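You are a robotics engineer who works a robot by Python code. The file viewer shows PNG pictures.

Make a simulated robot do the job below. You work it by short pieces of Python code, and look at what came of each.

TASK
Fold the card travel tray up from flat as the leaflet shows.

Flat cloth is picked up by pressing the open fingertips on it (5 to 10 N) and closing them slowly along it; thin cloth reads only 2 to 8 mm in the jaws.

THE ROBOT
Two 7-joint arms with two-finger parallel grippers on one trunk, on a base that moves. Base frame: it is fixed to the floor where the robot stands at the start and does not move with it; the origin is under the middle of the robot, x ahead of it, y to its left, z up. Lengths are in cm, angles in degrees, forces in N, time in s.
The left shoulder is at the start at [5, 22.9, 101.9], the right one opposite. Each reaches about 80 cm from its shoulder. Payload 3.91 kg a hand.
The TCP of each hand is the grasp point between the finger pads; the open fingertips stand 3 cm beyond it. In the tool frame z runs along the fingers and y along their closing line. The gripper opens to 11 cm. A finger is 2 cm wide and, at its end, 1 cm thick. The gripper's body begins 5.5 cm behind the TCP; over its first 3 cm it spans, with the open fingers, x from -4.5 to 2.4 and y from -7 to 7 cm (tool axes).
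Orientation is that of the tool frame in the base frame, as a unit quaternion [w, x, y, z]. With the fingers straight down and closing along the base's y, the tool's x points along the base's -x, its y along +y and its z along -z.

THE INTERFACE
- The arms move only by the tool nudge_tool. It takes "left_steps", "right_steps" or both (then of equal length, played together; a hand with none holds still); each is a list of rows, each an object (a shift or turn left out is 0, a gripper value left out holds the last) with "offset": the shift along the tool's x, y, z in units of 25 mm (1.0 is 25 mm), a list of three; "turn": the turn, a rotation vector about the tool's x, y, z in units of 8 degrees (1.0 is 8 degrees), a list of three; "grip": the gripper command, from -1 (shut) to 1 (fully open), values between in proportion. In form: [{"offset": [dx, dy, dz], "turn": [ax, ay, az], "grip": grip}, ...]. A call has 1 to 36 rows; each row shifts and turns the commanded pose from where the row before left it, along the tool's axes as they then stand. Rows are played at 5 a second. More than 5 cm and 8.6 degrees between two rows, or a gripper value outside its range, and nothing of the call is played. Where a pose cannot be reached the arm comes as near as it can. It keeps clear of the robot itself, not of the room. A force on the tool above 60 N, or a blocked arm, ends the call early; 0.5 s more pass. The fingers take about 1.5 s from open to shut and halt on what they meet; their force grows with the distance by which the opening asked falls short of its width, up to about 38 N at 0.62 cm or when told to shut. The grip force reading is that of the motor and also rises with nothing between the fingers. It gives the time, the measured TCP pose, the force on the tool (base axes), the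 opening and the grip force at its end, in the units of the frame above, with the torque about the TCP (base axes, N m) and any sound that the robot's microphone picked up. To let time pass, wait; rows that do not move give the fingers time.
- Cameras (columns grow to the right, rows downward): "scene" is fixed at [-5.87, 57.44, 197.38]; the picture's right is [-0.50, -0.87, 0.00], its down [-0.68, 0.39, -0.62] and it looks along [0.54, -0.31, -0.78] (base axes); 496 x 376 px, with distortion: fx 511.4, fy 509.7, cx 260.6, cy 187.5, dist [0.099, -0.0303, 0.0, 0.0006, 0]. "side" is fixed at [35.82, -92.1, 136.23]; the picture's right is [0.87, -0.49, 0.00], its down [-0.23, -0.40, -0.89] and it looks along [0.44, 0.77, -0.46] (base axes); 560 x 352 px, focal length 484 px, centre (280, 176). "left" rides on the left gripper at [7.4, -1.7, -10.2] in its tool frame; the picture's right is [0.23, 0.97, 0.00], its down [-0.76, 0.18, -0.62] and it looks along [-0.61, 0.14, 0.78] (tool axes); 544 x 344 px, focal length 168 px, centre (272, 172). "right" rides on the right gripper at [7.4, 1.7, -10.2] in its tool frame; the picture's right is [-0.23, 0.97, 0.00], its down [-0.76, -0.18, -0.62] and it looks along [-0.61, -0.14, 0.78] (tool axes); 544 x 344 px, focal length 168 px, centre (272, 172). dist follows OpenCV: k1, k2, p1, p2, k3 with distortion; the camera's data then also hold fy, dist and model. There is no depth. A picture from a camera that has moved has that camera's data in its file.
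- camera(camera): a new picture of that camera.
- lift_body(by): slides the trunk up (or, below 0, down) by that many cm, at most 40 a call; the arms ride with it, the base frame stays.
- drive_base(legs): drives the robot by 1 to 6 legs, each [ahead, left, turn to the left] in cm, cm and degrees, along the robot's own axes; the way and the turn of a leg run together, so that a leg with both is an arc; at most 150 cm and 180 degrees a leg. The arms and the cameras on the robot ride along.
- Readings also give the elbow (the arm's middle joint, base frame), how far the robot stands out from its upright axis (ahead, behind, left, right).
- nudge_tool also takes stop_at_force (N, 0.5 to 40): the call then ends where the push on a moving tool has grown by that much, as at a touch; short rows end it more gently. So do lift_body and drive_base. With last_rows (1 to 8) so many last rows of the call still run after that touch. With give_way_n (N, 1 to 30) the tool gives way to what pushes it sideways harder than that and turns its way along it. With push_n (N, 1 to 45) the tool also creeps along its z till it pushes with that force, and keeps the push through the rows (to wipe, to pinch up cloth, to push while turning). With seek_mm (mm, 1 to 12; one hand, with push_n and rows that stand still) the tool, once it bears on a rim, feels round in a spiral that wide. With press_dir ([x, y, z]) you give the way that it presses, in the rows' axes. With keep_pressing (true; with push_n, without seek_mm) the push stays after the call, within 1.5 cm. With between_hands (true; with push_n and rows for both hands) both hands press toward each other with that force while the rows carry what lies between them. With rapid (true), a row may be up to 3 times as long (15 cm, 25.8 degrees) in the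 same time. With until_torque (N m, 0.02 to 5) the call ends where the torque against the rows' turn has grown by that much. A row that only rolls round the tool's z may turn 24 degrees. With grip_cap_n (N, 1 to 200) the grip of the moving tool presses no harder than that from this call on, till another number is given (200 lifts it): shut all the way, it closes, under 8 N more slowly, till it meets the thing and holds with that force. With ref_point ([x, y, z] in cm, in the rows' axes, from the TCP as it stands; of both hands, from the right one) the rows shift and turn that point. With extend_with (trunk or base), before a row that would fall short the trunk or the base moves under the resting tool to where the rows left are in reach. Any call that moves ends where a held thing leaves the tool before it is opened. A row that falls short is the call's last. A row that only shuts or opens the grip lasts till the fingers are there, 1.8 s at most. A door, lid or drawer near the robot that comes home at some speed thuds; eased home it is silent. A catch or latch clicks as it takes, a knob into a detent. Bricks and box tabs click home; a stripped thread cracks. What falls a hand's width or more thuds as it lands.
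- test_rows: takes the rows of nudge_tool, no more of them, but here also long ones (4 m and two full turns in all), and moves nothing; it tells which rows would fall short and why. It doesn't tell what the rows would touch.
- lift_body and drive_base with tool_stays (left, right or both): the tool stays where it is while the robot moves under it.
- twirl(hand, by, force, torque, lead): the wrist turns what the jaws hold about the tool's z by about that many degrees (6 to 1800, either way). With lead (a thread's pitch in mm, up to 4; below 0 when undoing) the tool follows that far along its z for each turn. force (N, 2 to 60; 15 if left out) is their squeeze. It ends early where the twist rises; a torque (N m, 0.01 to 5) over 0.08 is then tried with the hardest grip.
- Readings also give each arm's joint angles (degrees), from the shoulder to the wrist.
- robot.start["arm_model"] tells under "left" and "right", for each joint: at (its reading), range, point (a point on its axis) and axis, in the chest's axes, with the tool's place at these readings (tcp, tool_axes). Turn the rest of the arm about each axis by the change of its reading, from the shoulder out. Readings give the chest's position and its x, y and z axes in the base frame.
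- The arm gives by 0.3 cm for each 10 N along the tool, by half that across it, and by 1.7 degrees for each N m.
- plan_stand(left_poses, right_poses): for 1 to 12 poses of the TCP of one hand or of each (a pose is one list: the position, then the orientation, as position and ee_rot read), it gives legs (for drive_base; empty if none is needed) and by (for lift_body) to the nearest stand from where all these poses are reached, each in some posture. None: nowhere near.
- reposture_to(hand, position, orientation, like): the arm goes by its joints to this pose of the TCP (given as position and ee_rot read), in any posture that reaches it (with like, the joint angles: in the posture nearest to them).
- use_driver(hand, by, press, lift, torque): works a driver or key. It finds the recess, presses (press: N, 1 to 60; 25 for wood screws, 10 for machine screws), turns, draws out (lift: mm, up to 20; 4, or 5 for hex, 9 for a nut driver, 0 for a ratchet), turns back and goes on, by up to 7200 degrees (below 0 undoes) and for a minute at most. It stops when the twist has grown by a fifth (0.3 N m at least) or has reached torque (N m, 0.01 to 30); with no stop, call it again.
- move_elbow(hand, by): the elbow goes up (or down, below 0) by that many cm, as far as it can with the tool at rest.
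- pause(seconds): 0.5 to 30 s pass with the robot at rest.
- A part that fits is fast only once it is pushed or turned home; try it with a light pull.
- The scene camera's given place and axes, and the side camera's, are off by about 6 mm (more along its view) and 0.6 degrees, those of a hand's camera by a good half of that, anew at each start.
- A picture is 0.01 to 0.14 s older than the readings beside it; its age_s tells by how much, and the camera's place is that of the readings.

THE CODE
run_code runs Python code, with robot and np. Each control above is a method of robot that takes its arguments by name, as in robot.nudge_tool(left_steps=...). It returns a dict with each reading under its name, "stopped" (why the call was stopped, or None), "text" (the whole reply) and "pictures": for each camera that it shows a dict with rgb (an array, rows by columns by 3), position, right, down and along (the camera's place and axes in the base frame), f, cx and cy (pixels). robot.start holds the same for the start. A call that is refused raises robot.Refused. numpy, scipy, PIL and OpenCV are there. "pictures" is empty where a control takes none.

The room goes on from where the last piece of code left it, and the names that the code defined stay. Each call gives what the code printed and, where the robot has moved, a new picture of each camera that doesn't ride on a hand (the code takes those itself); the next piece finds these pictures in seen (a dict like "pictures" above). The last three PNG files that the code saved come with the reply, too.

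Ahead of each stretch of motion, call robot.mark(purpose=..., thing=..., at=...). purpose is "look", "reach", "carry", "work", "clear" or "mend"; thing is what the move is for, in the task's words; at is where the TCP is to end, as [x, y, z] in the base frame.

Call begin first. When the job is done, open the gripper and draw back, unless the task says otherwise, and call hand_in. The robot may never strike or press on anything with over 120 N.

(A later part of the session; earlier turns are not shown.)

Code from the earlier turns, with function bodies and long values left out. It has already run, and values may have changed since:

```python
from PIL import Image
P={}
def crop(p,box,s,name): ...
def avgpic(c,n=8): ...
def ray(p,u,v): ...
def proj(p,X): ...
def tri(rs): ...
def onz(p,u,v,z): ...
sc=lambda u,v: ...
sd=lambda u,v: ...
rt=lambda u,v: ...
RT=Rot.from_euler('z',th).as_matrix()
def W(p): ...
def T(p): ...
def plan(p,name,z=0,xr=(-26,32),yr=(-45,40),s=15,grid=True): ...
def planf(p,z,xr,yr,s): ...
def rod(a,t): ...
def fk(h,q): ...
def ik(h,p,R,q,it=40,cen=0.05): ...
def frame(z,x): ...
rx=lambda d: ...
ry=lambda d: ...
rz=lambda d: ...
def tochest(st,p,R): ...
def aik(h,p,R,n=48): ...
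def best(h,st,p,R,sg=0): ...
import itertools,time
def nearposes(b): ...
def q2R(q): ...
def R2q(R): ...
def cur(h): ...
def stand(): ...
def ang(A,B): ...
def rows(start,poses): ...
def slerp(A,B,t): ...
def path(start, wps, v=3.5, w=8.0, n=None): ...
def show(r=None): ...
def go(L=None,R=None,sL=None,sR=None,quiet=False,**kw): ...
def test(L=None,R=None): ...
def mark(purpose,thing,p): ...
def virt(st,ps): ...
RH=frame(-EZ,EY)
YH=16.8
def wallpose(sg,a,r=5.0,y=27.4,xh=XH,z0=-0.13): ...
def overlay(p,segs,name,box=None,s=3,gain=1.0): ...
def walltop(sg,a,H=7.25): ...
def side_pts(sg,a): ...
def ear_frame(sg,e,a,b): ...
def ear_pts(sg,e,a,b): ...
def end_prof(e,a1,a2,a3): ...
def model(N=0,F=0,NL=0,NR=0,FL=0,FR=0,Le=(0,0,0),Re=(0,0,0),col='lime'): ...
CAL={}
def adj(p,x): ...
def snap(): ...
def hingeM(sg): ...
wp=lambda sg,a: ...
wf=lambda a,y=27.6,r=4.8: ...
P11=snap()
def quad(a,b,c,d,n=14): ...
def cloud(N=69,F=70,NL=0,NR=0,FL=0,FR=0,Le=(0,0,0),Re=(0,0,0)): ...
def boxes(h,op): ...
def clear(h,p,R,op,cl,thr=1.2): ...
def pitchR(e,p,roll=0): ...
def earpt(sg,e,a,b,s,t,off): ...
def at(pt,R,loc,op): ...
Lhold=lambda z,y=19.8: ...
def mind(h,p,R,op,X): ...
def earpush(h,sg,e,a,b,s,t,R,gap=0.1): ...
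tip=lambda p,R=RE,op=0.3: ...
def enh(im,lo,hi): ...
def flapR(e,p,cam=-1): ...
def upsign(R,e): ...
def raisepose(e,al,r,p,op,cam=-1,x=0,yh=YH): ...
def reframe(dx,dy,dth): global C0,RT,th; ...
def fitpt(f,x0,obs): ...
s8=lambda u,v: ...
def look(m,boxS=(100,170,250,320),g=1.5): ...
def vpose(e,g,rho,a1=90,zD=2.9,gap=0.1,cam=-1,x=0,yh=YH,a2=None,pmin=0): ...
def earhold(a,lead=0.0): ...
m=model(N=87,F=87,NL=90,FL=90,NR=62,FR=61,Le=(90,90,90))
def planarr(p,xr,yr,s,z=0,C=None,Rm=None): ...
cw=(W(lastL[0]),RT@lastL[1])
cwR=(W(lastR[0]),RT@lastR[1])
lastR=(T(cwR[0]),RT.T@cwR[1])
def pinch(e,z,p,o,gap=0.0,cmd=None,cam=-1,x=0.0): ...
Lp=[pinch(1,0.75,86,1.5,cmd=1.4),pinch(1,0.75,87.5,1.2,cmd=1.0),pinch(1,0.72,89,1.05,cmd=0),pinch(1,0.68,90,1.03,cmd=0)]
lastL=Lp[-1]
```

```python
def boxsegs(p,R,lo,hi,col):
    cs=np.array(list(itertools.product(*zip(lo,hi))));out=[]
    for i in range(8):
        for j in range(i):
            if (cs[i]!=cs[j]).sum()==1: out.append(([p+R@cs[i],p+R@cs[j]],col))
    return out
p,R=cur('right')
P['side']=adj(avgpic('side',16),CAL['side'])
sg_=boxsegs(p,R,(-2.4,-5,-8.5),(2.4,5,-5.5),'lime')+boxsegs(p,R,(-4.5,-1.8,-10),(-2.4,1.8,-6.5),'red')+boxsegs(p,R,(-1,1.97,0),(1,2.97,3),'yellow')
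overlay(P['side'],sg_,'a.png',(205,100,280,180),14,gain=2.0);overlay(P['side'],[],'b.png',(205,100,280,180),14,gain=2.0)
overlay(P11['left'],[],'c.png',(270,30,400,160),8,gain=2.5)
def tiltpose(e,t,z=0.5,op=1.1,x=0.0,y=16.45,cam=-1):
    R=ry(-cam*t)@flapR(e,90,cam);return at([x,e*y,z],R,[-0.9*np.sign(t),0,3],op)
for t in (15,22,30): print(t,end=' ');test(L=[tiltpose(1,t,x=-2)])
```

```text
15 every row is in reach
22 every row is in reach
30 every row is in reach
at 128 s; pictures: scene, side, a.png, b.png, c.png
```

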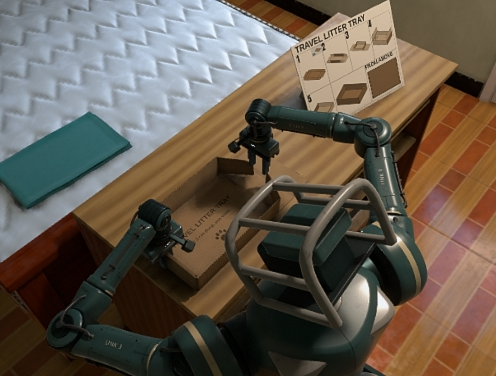

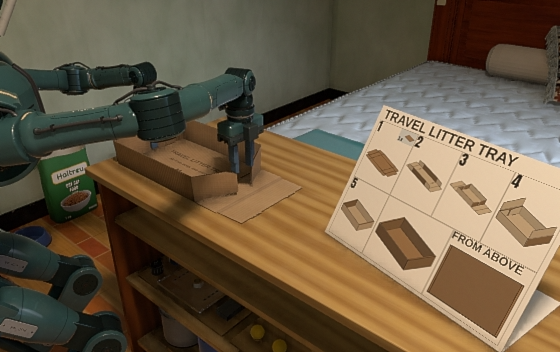

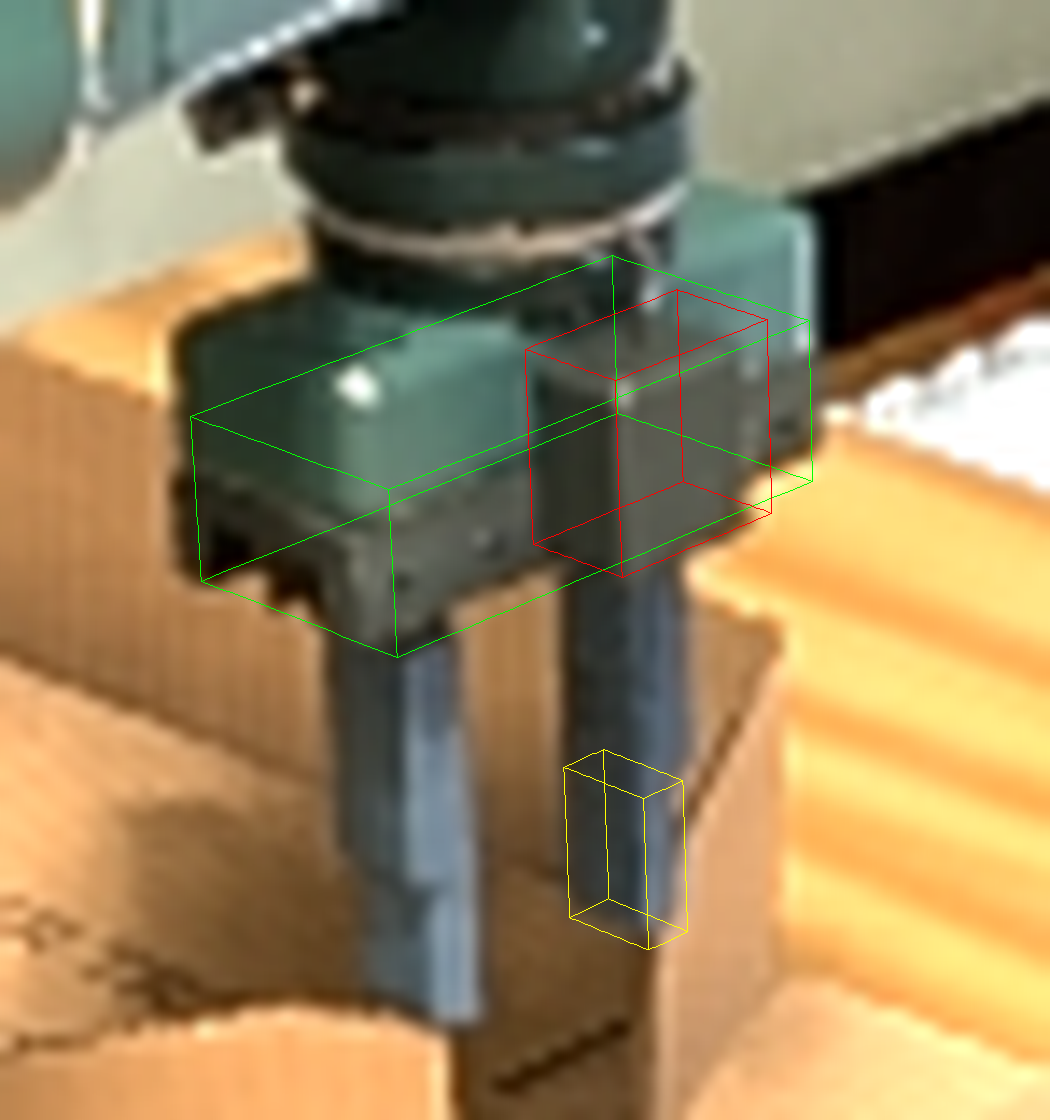

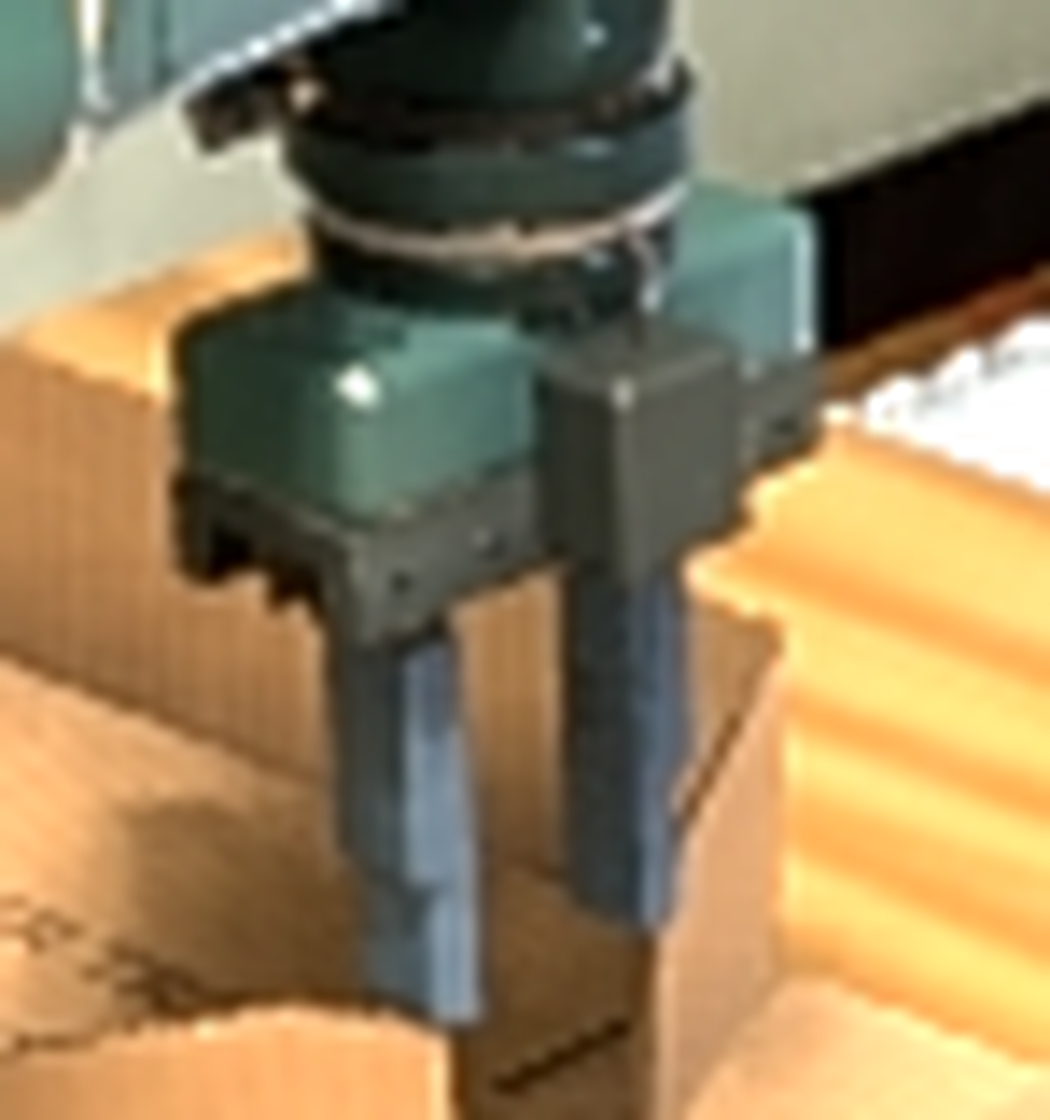

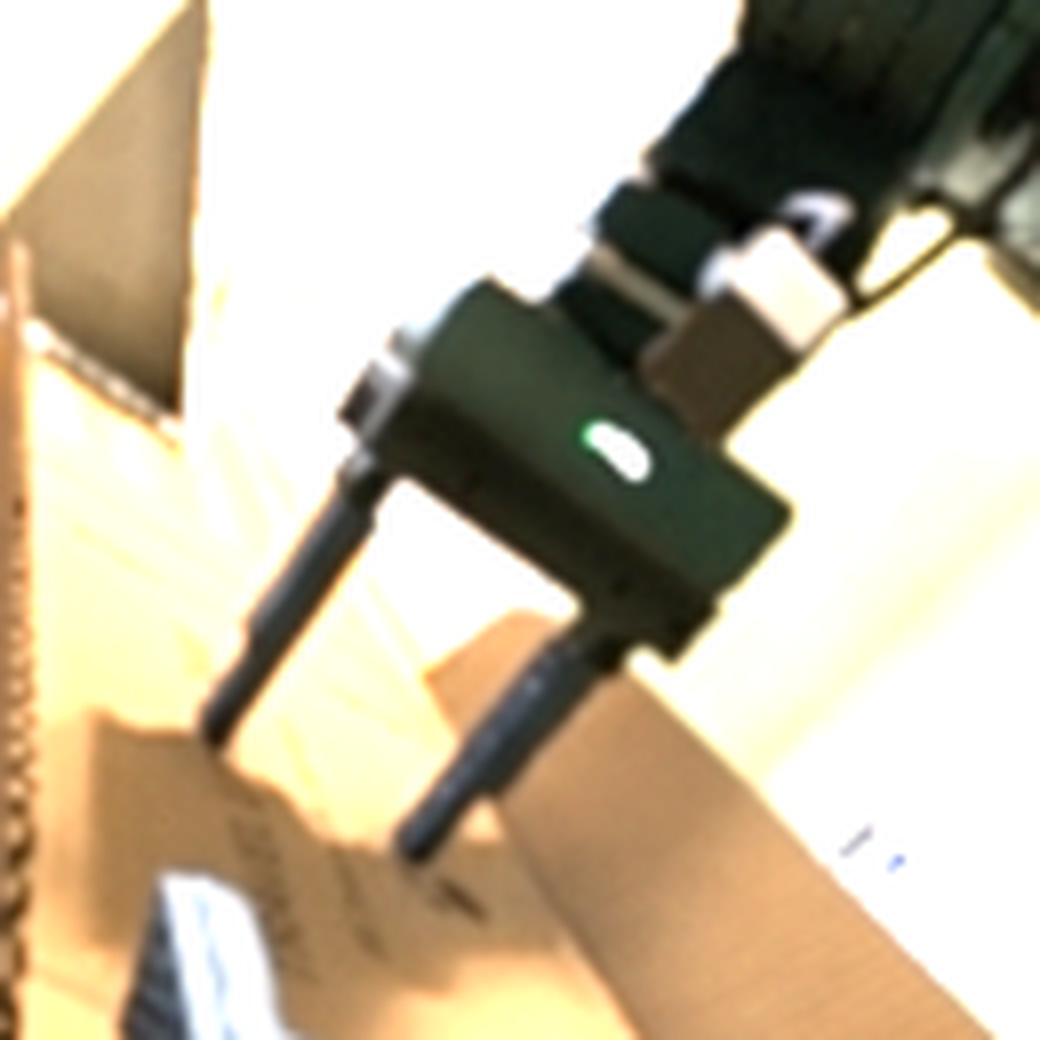

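```python
mark('work','left inner wall: press its top down',tiltpose(1,28,0.7,x=-2.5)[0])
Lp=[(lastL[0]+[0,0.1,0.2],lastL[1],1.25)]+[tiltpose(1,t,z,1.25,x,y=16.52) for t,z,x in zip(np.linspace(0,28,6)[1:],np.linspace(0.9,1.4,6)[1:],np.linspace(0.9,-2.5,6)[1:])]
go(L=Lp,sL=lastL);lastL=Lp[-1]
snap();enh(Image.fromarray(P['left']['rgb']).crop((160,0,380,210)).resize((1100,1050),Image.LANCZOS),30,170).save('d.png')
Lp=[tiltpose(1,28,z,0,-2.5,y=16.52) for z in [1.4]+list(np.arange(1.2,-0.5,-0.2))]
r=go(L=Lp,sL=lastL,grip_cap_n=8,stop_at_force=25)
snap();overlay(P['scene'],[],'c.png',(100,170,250,320),7,gain=1.5);enh(Image.fromarray(P['left']['rgb']).crop((160,0,380,210)).resize((1100,1050),Image.LANCZOS),30,170).save('a.png')
p,R=cur('left');print('tip',p+R@[-0.9,0,3],'block',p+R@[-4.5,0,-6.3])
```

```text
t 130.0 stopped: None stand [-46.04  15.8  -18.3   25.45]
left p [-1.77 16.62  4.6 ] z [-0.47  0.01 -0.88] x [-0.88 -0.    0.47] F [-0.32  0.01 -0.1 ] M [-0.02 -0.02  0.  ] open 1.3 0.2 
   q [75.8, 35.9, -77.0, 89.6, 105.4, -103.4, 74.5] elbow [-4.92 43.76 19.2 ]
right p [  0.18 -21.65   9.09] z [-0. -0. -1.] x [ 0.01  1.   -0.  ] F [-1.44  0.73  0.8 ] M [-0.01 -0.04  0.  ] open 3.97 0.0 
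   q [102.0, 33.7, -105.0, 74.8, -78.2, 84.9, -68.3] elbow [-28.17 -30.48  30.53]
  > left joints allow a turn about the tool's z of: [240.0, -100.0]
  > stops so far: 1
t 132.8 stopped: stopped in row 10 (left hand): the force on the tool changed by as much as was asked; the commanded pose now lies on the row's line, as far along as the tool got stand [-46.04  15.8  -18.3   25.42]
left p [-1.65 16.56  4.19] z [-0.46  0.   -0.89] x [-0.89 -0.    0.46] F [ 0.03 -0.22  2.1 ] M [-0.09 -0.29  0.02] open 0.92 18.1 
   q [75.3, 36.0, -76.8, 89.7, 104.4, -102.9, 74.2] elbow [-4.8  43.93 19.51]
right p [  0.2  -21.66   9.06] z [-0. -0. -1.] x [ 0.01  1.   -0.  ] F [ 0.21 -0.29 -0.5 ] M [0.03 0.01 0.  ] open 3.98 0.1 
   q [102.0, 33.7, -105.0, 74.8, -78.2, 84.9, -68.4] elbow [-28.61 -30.51  30.32]
  > left joints allow a turn about the tool's z of: [240.0, -100.0]
  > heard: click, click
  > stops so far: 1
  > stopped in row 10 (left hand): the force on the tool changed by as much as was asked; the commanded pose now lies on the row's line, as far along as the tool got
tip [-2.23 16.57  1.11] block [ 5.24 16.56  7.72]
at 133 s; pictures: scene, side, d.png, c.png, a.png
```

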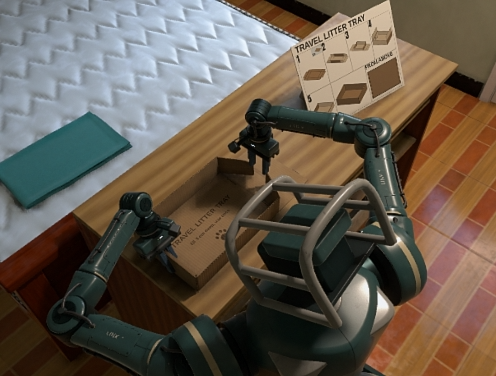

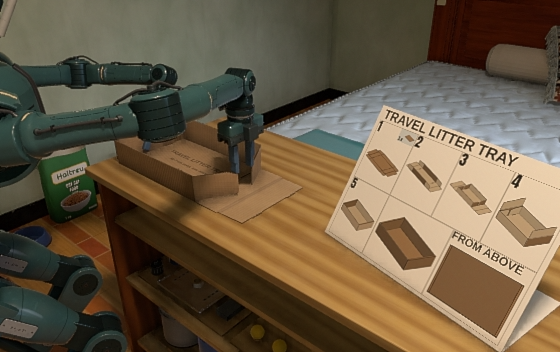

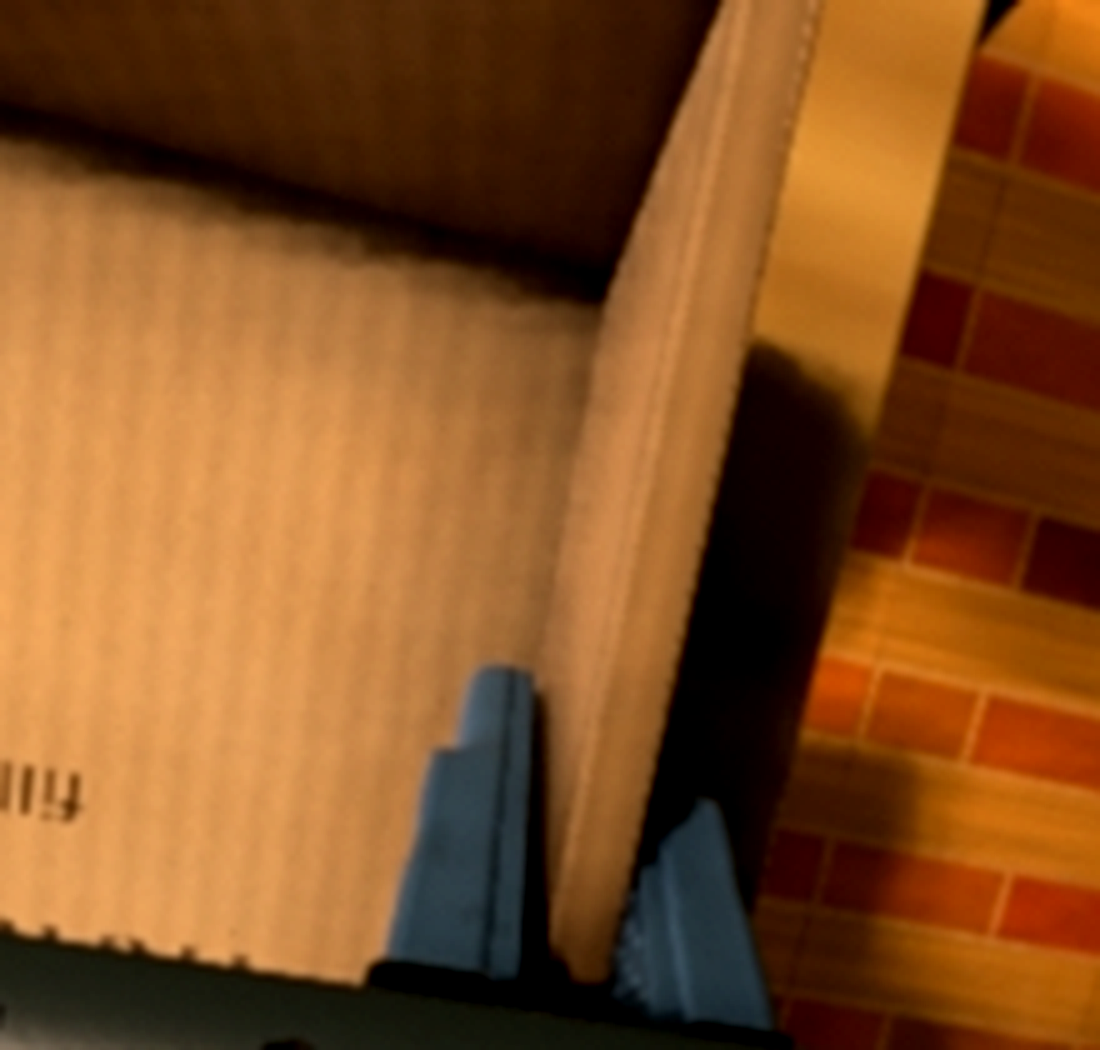

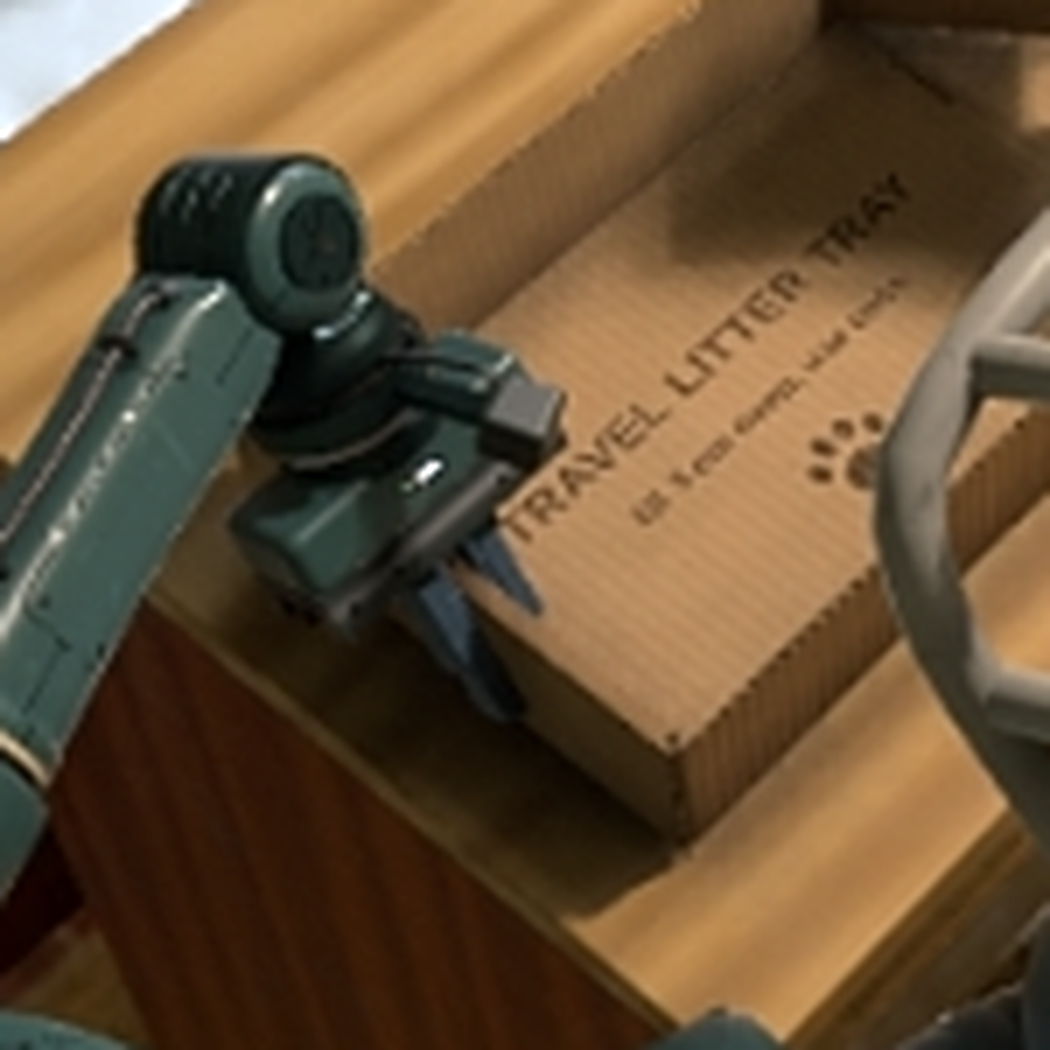

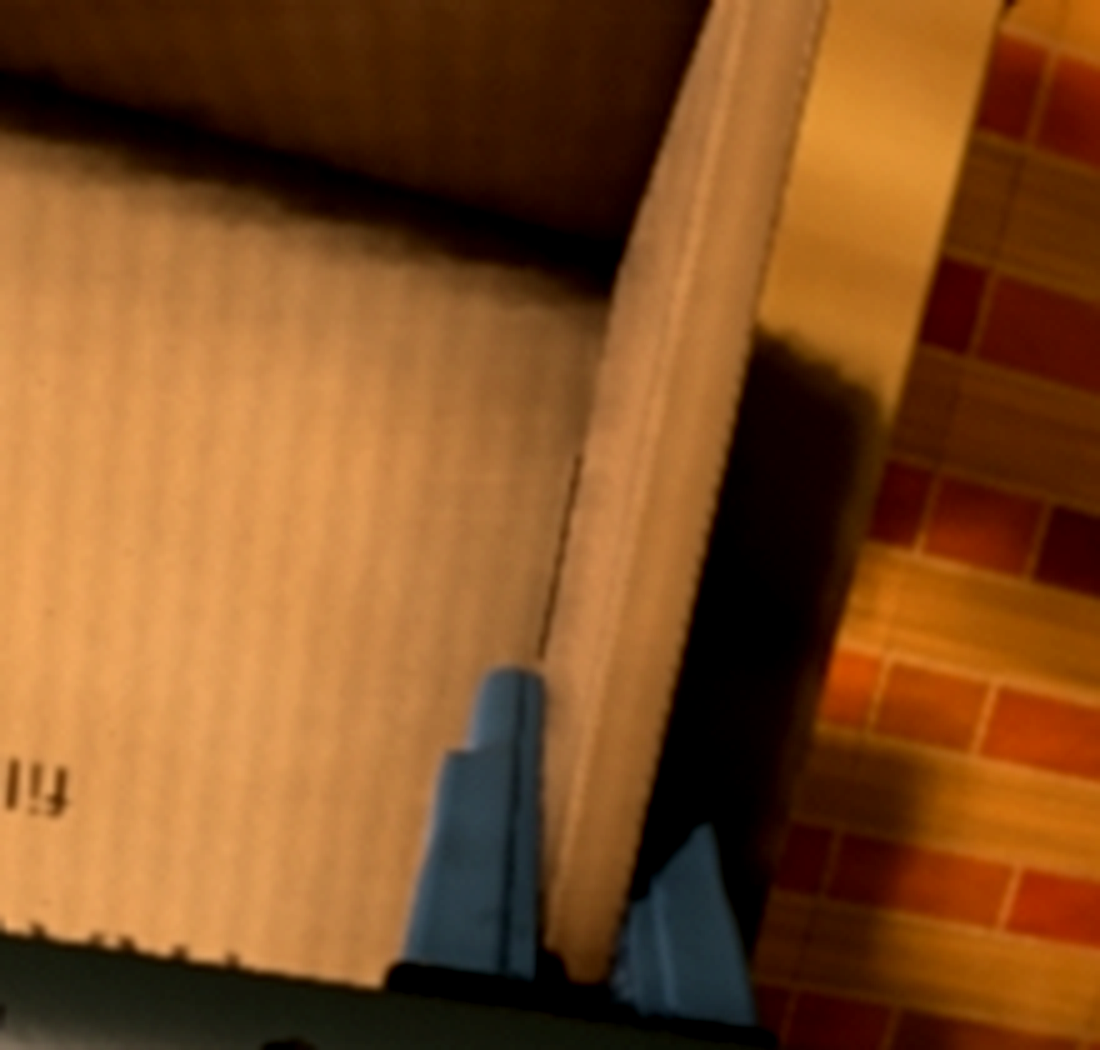

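```python
p,R=cur('right')
Ra=path((p,R),[tip([0.1,-22.4,6.9],RH,4.5),tip([0,-23.4,6.2],RH,6),tip([0,-23.0,4.4],RH,7)],v=1.2)
Rb=path(Ra[-1],[tip([0,-17.4,4.4],RH,7),tip([0,-13.6,4.4],RH,10.6),tip([1.0,-12.9,4.4],RH,11)],v=1.6)
for w in Ra: print(w[0],clear('right',*w,cloud(N=88,F=88,NL=90,FL=90,NR=62,FR=61,Le=(90,90,90))))
mark('work','right ears: crease further in',Rb[-1][0])
go(R=Ra+Rb,quiet=True)
Rc=path(Rb[-1],[tip([4.2,-12.9,4.4],RH,11)],v=0.8)
go(R=Rc,sR=Rb[-1],stop_at_force=7);lastR=Rc[-1]
m=model(N=88,F=88,NL=90,FL=90,NR=116,FR=168,Le=(90,90,90));look(m,(150,120,330,300));overlay(P['right'],m,'a.png',None,2.5,gain=1.5)
```

```text
[  0.11 -22.35   9.84] ['f+/FR 0.5', 'f-/NR 0.6']
[  0.02 -23.19   9.34] ['f+/FR 0.6', 'f-/NR 0.7']
[  0.   -23.23   8.42] ['f+/FR 0.6', 'f-/NR 0.8']
[  0.  -23.    7.4] ['f+/FR 0.6', 'f-/NR 0.8']
t 137.4 stopped: None stand [-46.04  15.8  -18.3   25.45]
left p [-1.65 16.54  4.06] z [-0.46 -0.   -0.89] x [-0.89 -0.    0.46] F [ 1.03 -0.37  0.8 ] M [-0.1  -0.25  0.14] open 0.92 17.9 
   q [75.2, 36.2, -76.7, 90.0, 104.4, -102.7, 74.4] elbow [-5.07 44.13 19.16]
right p [  4.04 -12.84   7.31] z [-0.  0. -1.] x [0. 1. 0.] F [-0.96 -0.61 -0.3 ] M [-0.    0.09  0.04] open 10.99 0.0 
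   q [98.2, 20.1, -102.8, 67.5, -78.9, 83.8, -62.3] elbow [-23.47 -24.94  29.47]
  > right joints allow a turn about the tool's z of: [240.0, -110.0]
  > stops so far: 1
at 137 s; pictures: scene, side, b.png, c.png, a.png
```

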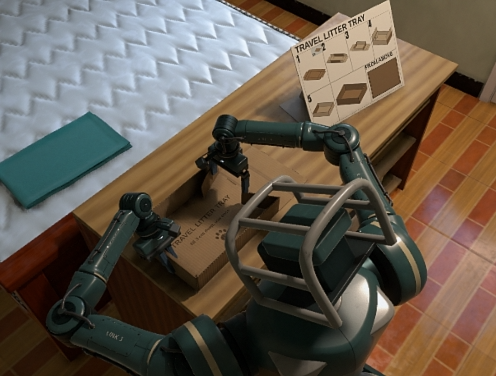

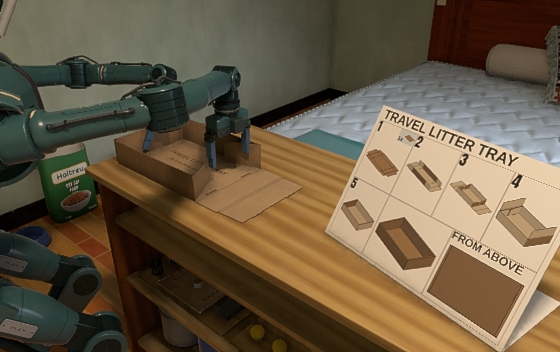

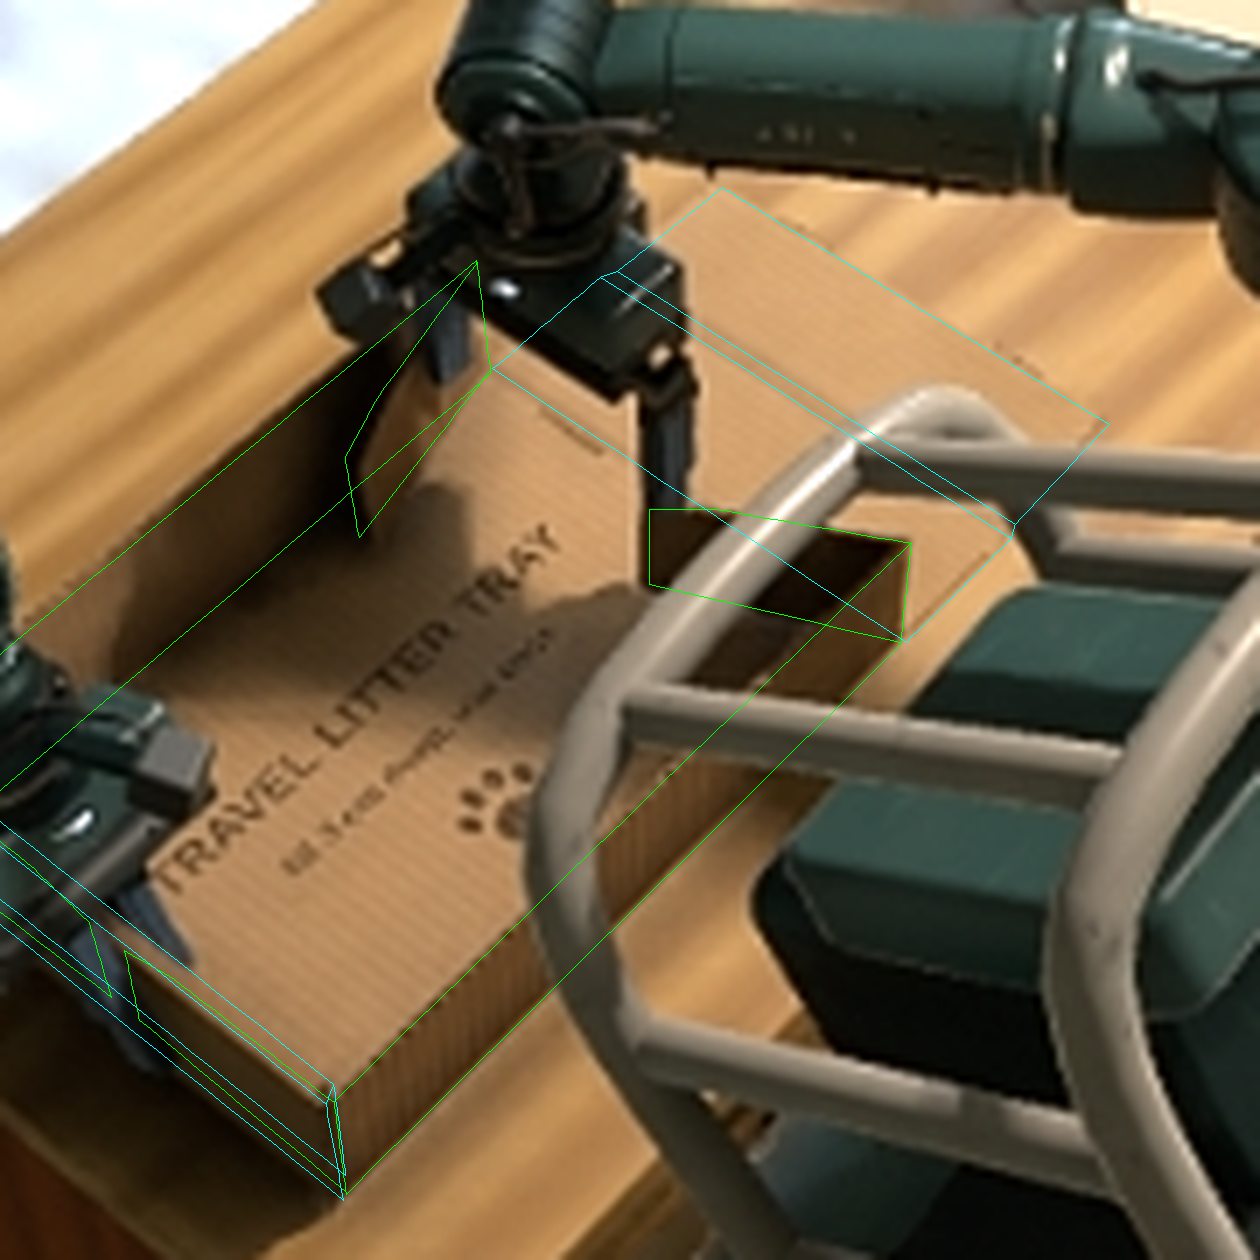

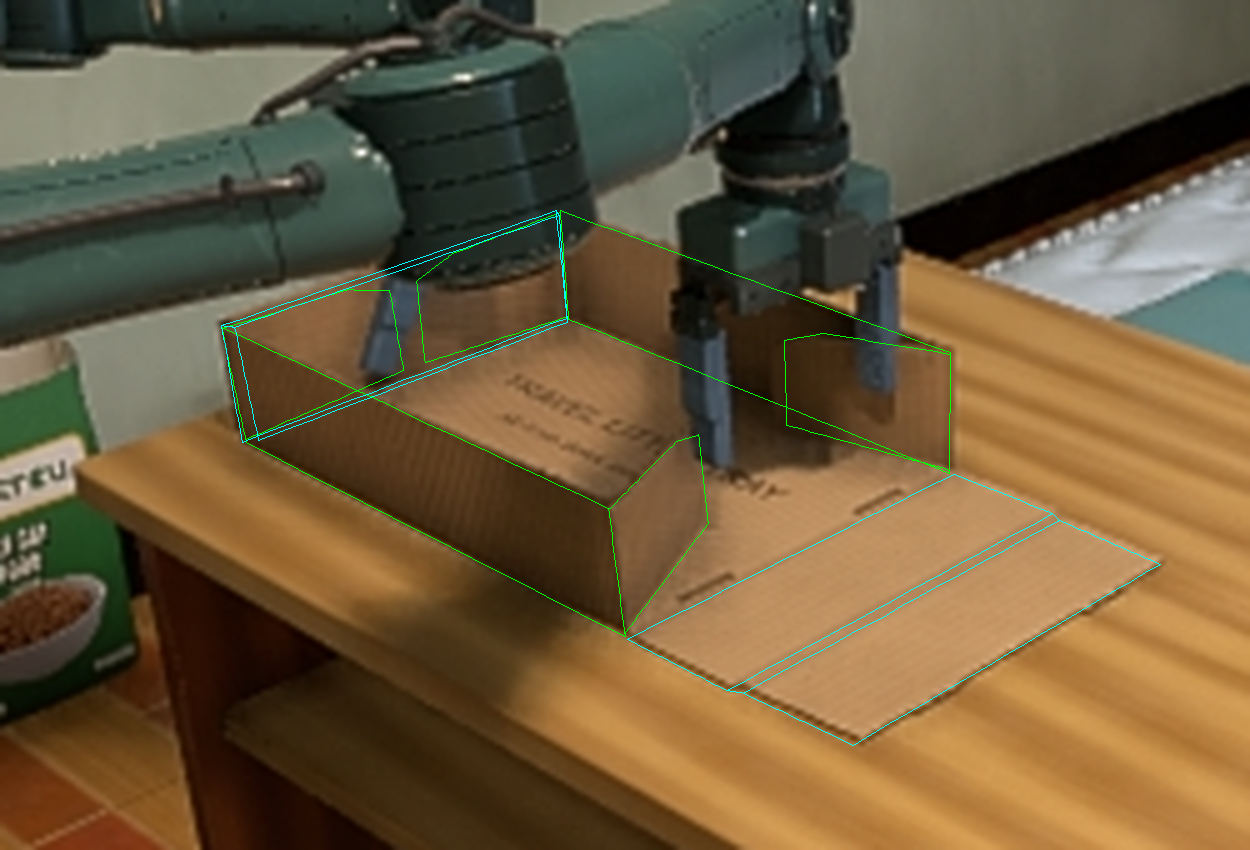

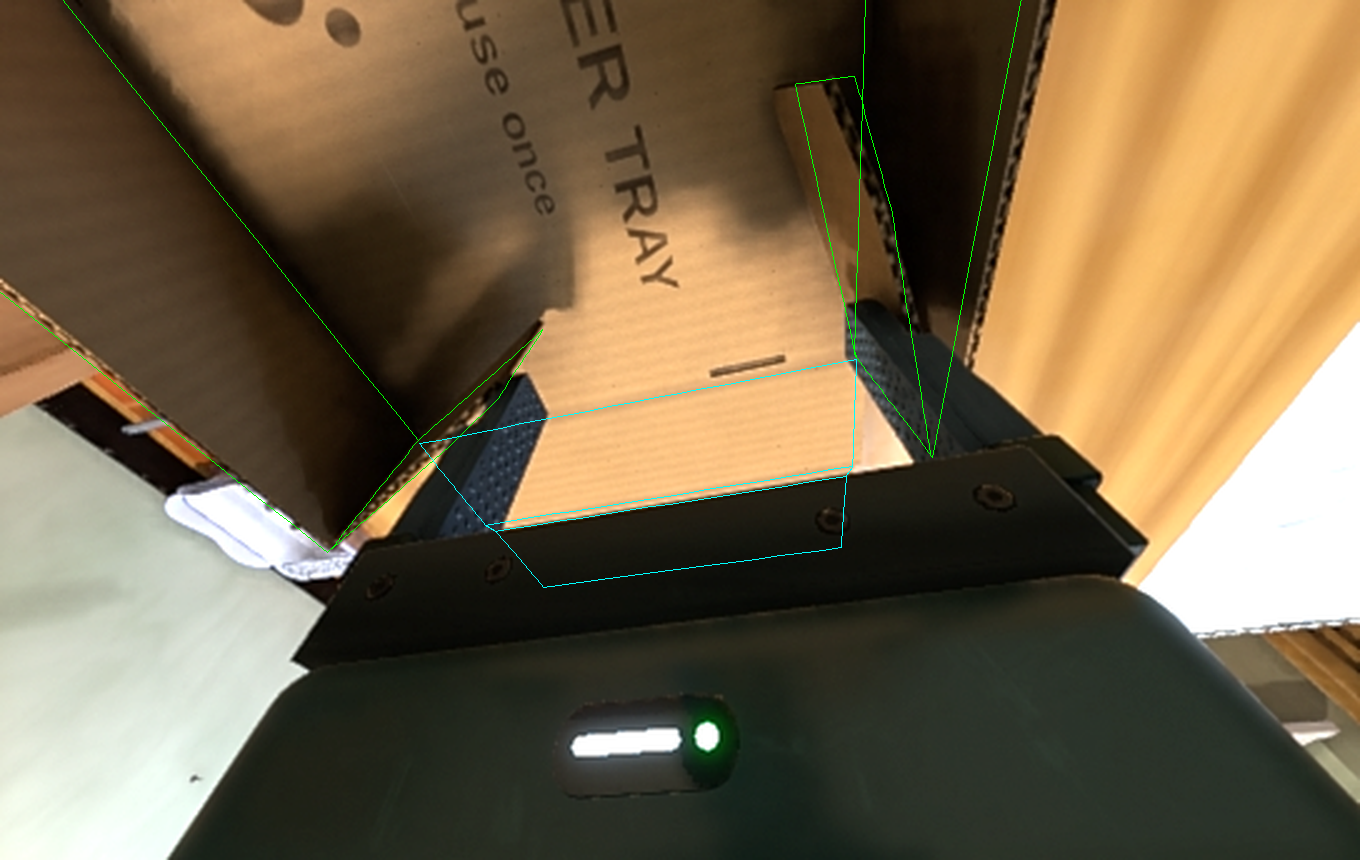

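```python
Rc=[tip([4.6,-12.9,4.4],RH,11),tip([5.0,-12.9,4.4],RH,11),tip([5.0,-12.9,4.4],RH,11)]
Rc+=path(Rc[-1],[tip([-3.2,-12.9,4.4],RH,11)],v=1.7)+[tip([x,-12.9,4.4],RH,11) for x in (-3.9,-4.4,-4.65,-4.65)]
go(R=Rc,sR=lastR);lastR=Rc[-1]
snap();overlay(P['right'],model(N=87,F=85,NL=90,FL=90,NR=170,FR=115,Le=(90,90,90)),'d.png',None,2.5,gain=1.5)
Rd=path(lastR,[tip([-1,-14.2,4.4],RH,9.5),tip([0,-16.5,4.4],RH,7.5),tip([0,-18.5,4.4],RH,7),tip([0,-20.5,4.6],RH,6),tip([0,-22,5],RH,5)],v=1.0)
mark('clear','right ears',Rd[-1][0])
go(R=Rd,sR=lastR);lastR=Rd[-1]
m=model(N=87,F=85,NL=90,FL=90,NR=82,FR=82,Le=(90,90,90));snap();overlay(P['side'],m,'c.png',(70,75,320,245),5,gain=1.2);overlay(P['right'],m,'a.png',None,2.5,gain=1.5)
```

```text
t 139.9 stopped: None stand [-46.04  15.8  -18.3   25.42]
left p [-1.72 16.55  4.05] z [-0.46  0.   -0.89] x [-0.89  0.    0.46] F [-1.82  0.55  2.1 ] M [-0.07 -0.25 -0.17] open 0.92 17.6 
   q [75.2, 36.0, -76.8, 90.1, 104.4, -102.9, 74.1] elbow [-5.07 44.13 19.16]
right p [ -4.71 -12.86   7.51] z [ 0.01  0.   -1.  ] x [0. 1. 0.] F [ 1.6  -0.58 -0.5 ] M [ 0.   -0.05 -0.09] open 11.0 0.0 
   q [102.7, 34.2, -105.4, 95.1, -80.3, 80.8, -49.3] elbow [-28.8  -30.63  30.64]
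  > right joints allow a turn about the tool's z of: [230.0, -120.0]
  > stops so far: 1
t 142.7 stopped: None stand [-46.04  15.8  -18.3   25.42]
left p [-1.68 16.55  4.05] z [-0.46  0.   -0.89] x [-0.89  0.    0.46] F [ 0.89 -1.07  0.8 ] M [-0.11 -0.3  -0.11] open 0.92 17.3 
   q [75.2, 36.1, -76.8, 90.0, 104.4, -102.9, 74.1] elbow [-5.07 44.13 19.16]
right p [ -0.04 -21.99   8.03] z [-0.  0. -1.] x [0. 1. 0.] F [-0.01  0.85 -0.1 ] M [-0.03  0.    0.  ] open 5.04 0.0 
   q [100.3, 34.7, -104.0, 75.3, -79.5, 84.3, -69.1] elbow [-28.65 -30.68  29.71]
  > right joints allow a turn about the tool's z of: [250.0, -100.0]
  > stops so far: 1
at 143 s; pictures: scene, side, d.png, c.png, a.png
```

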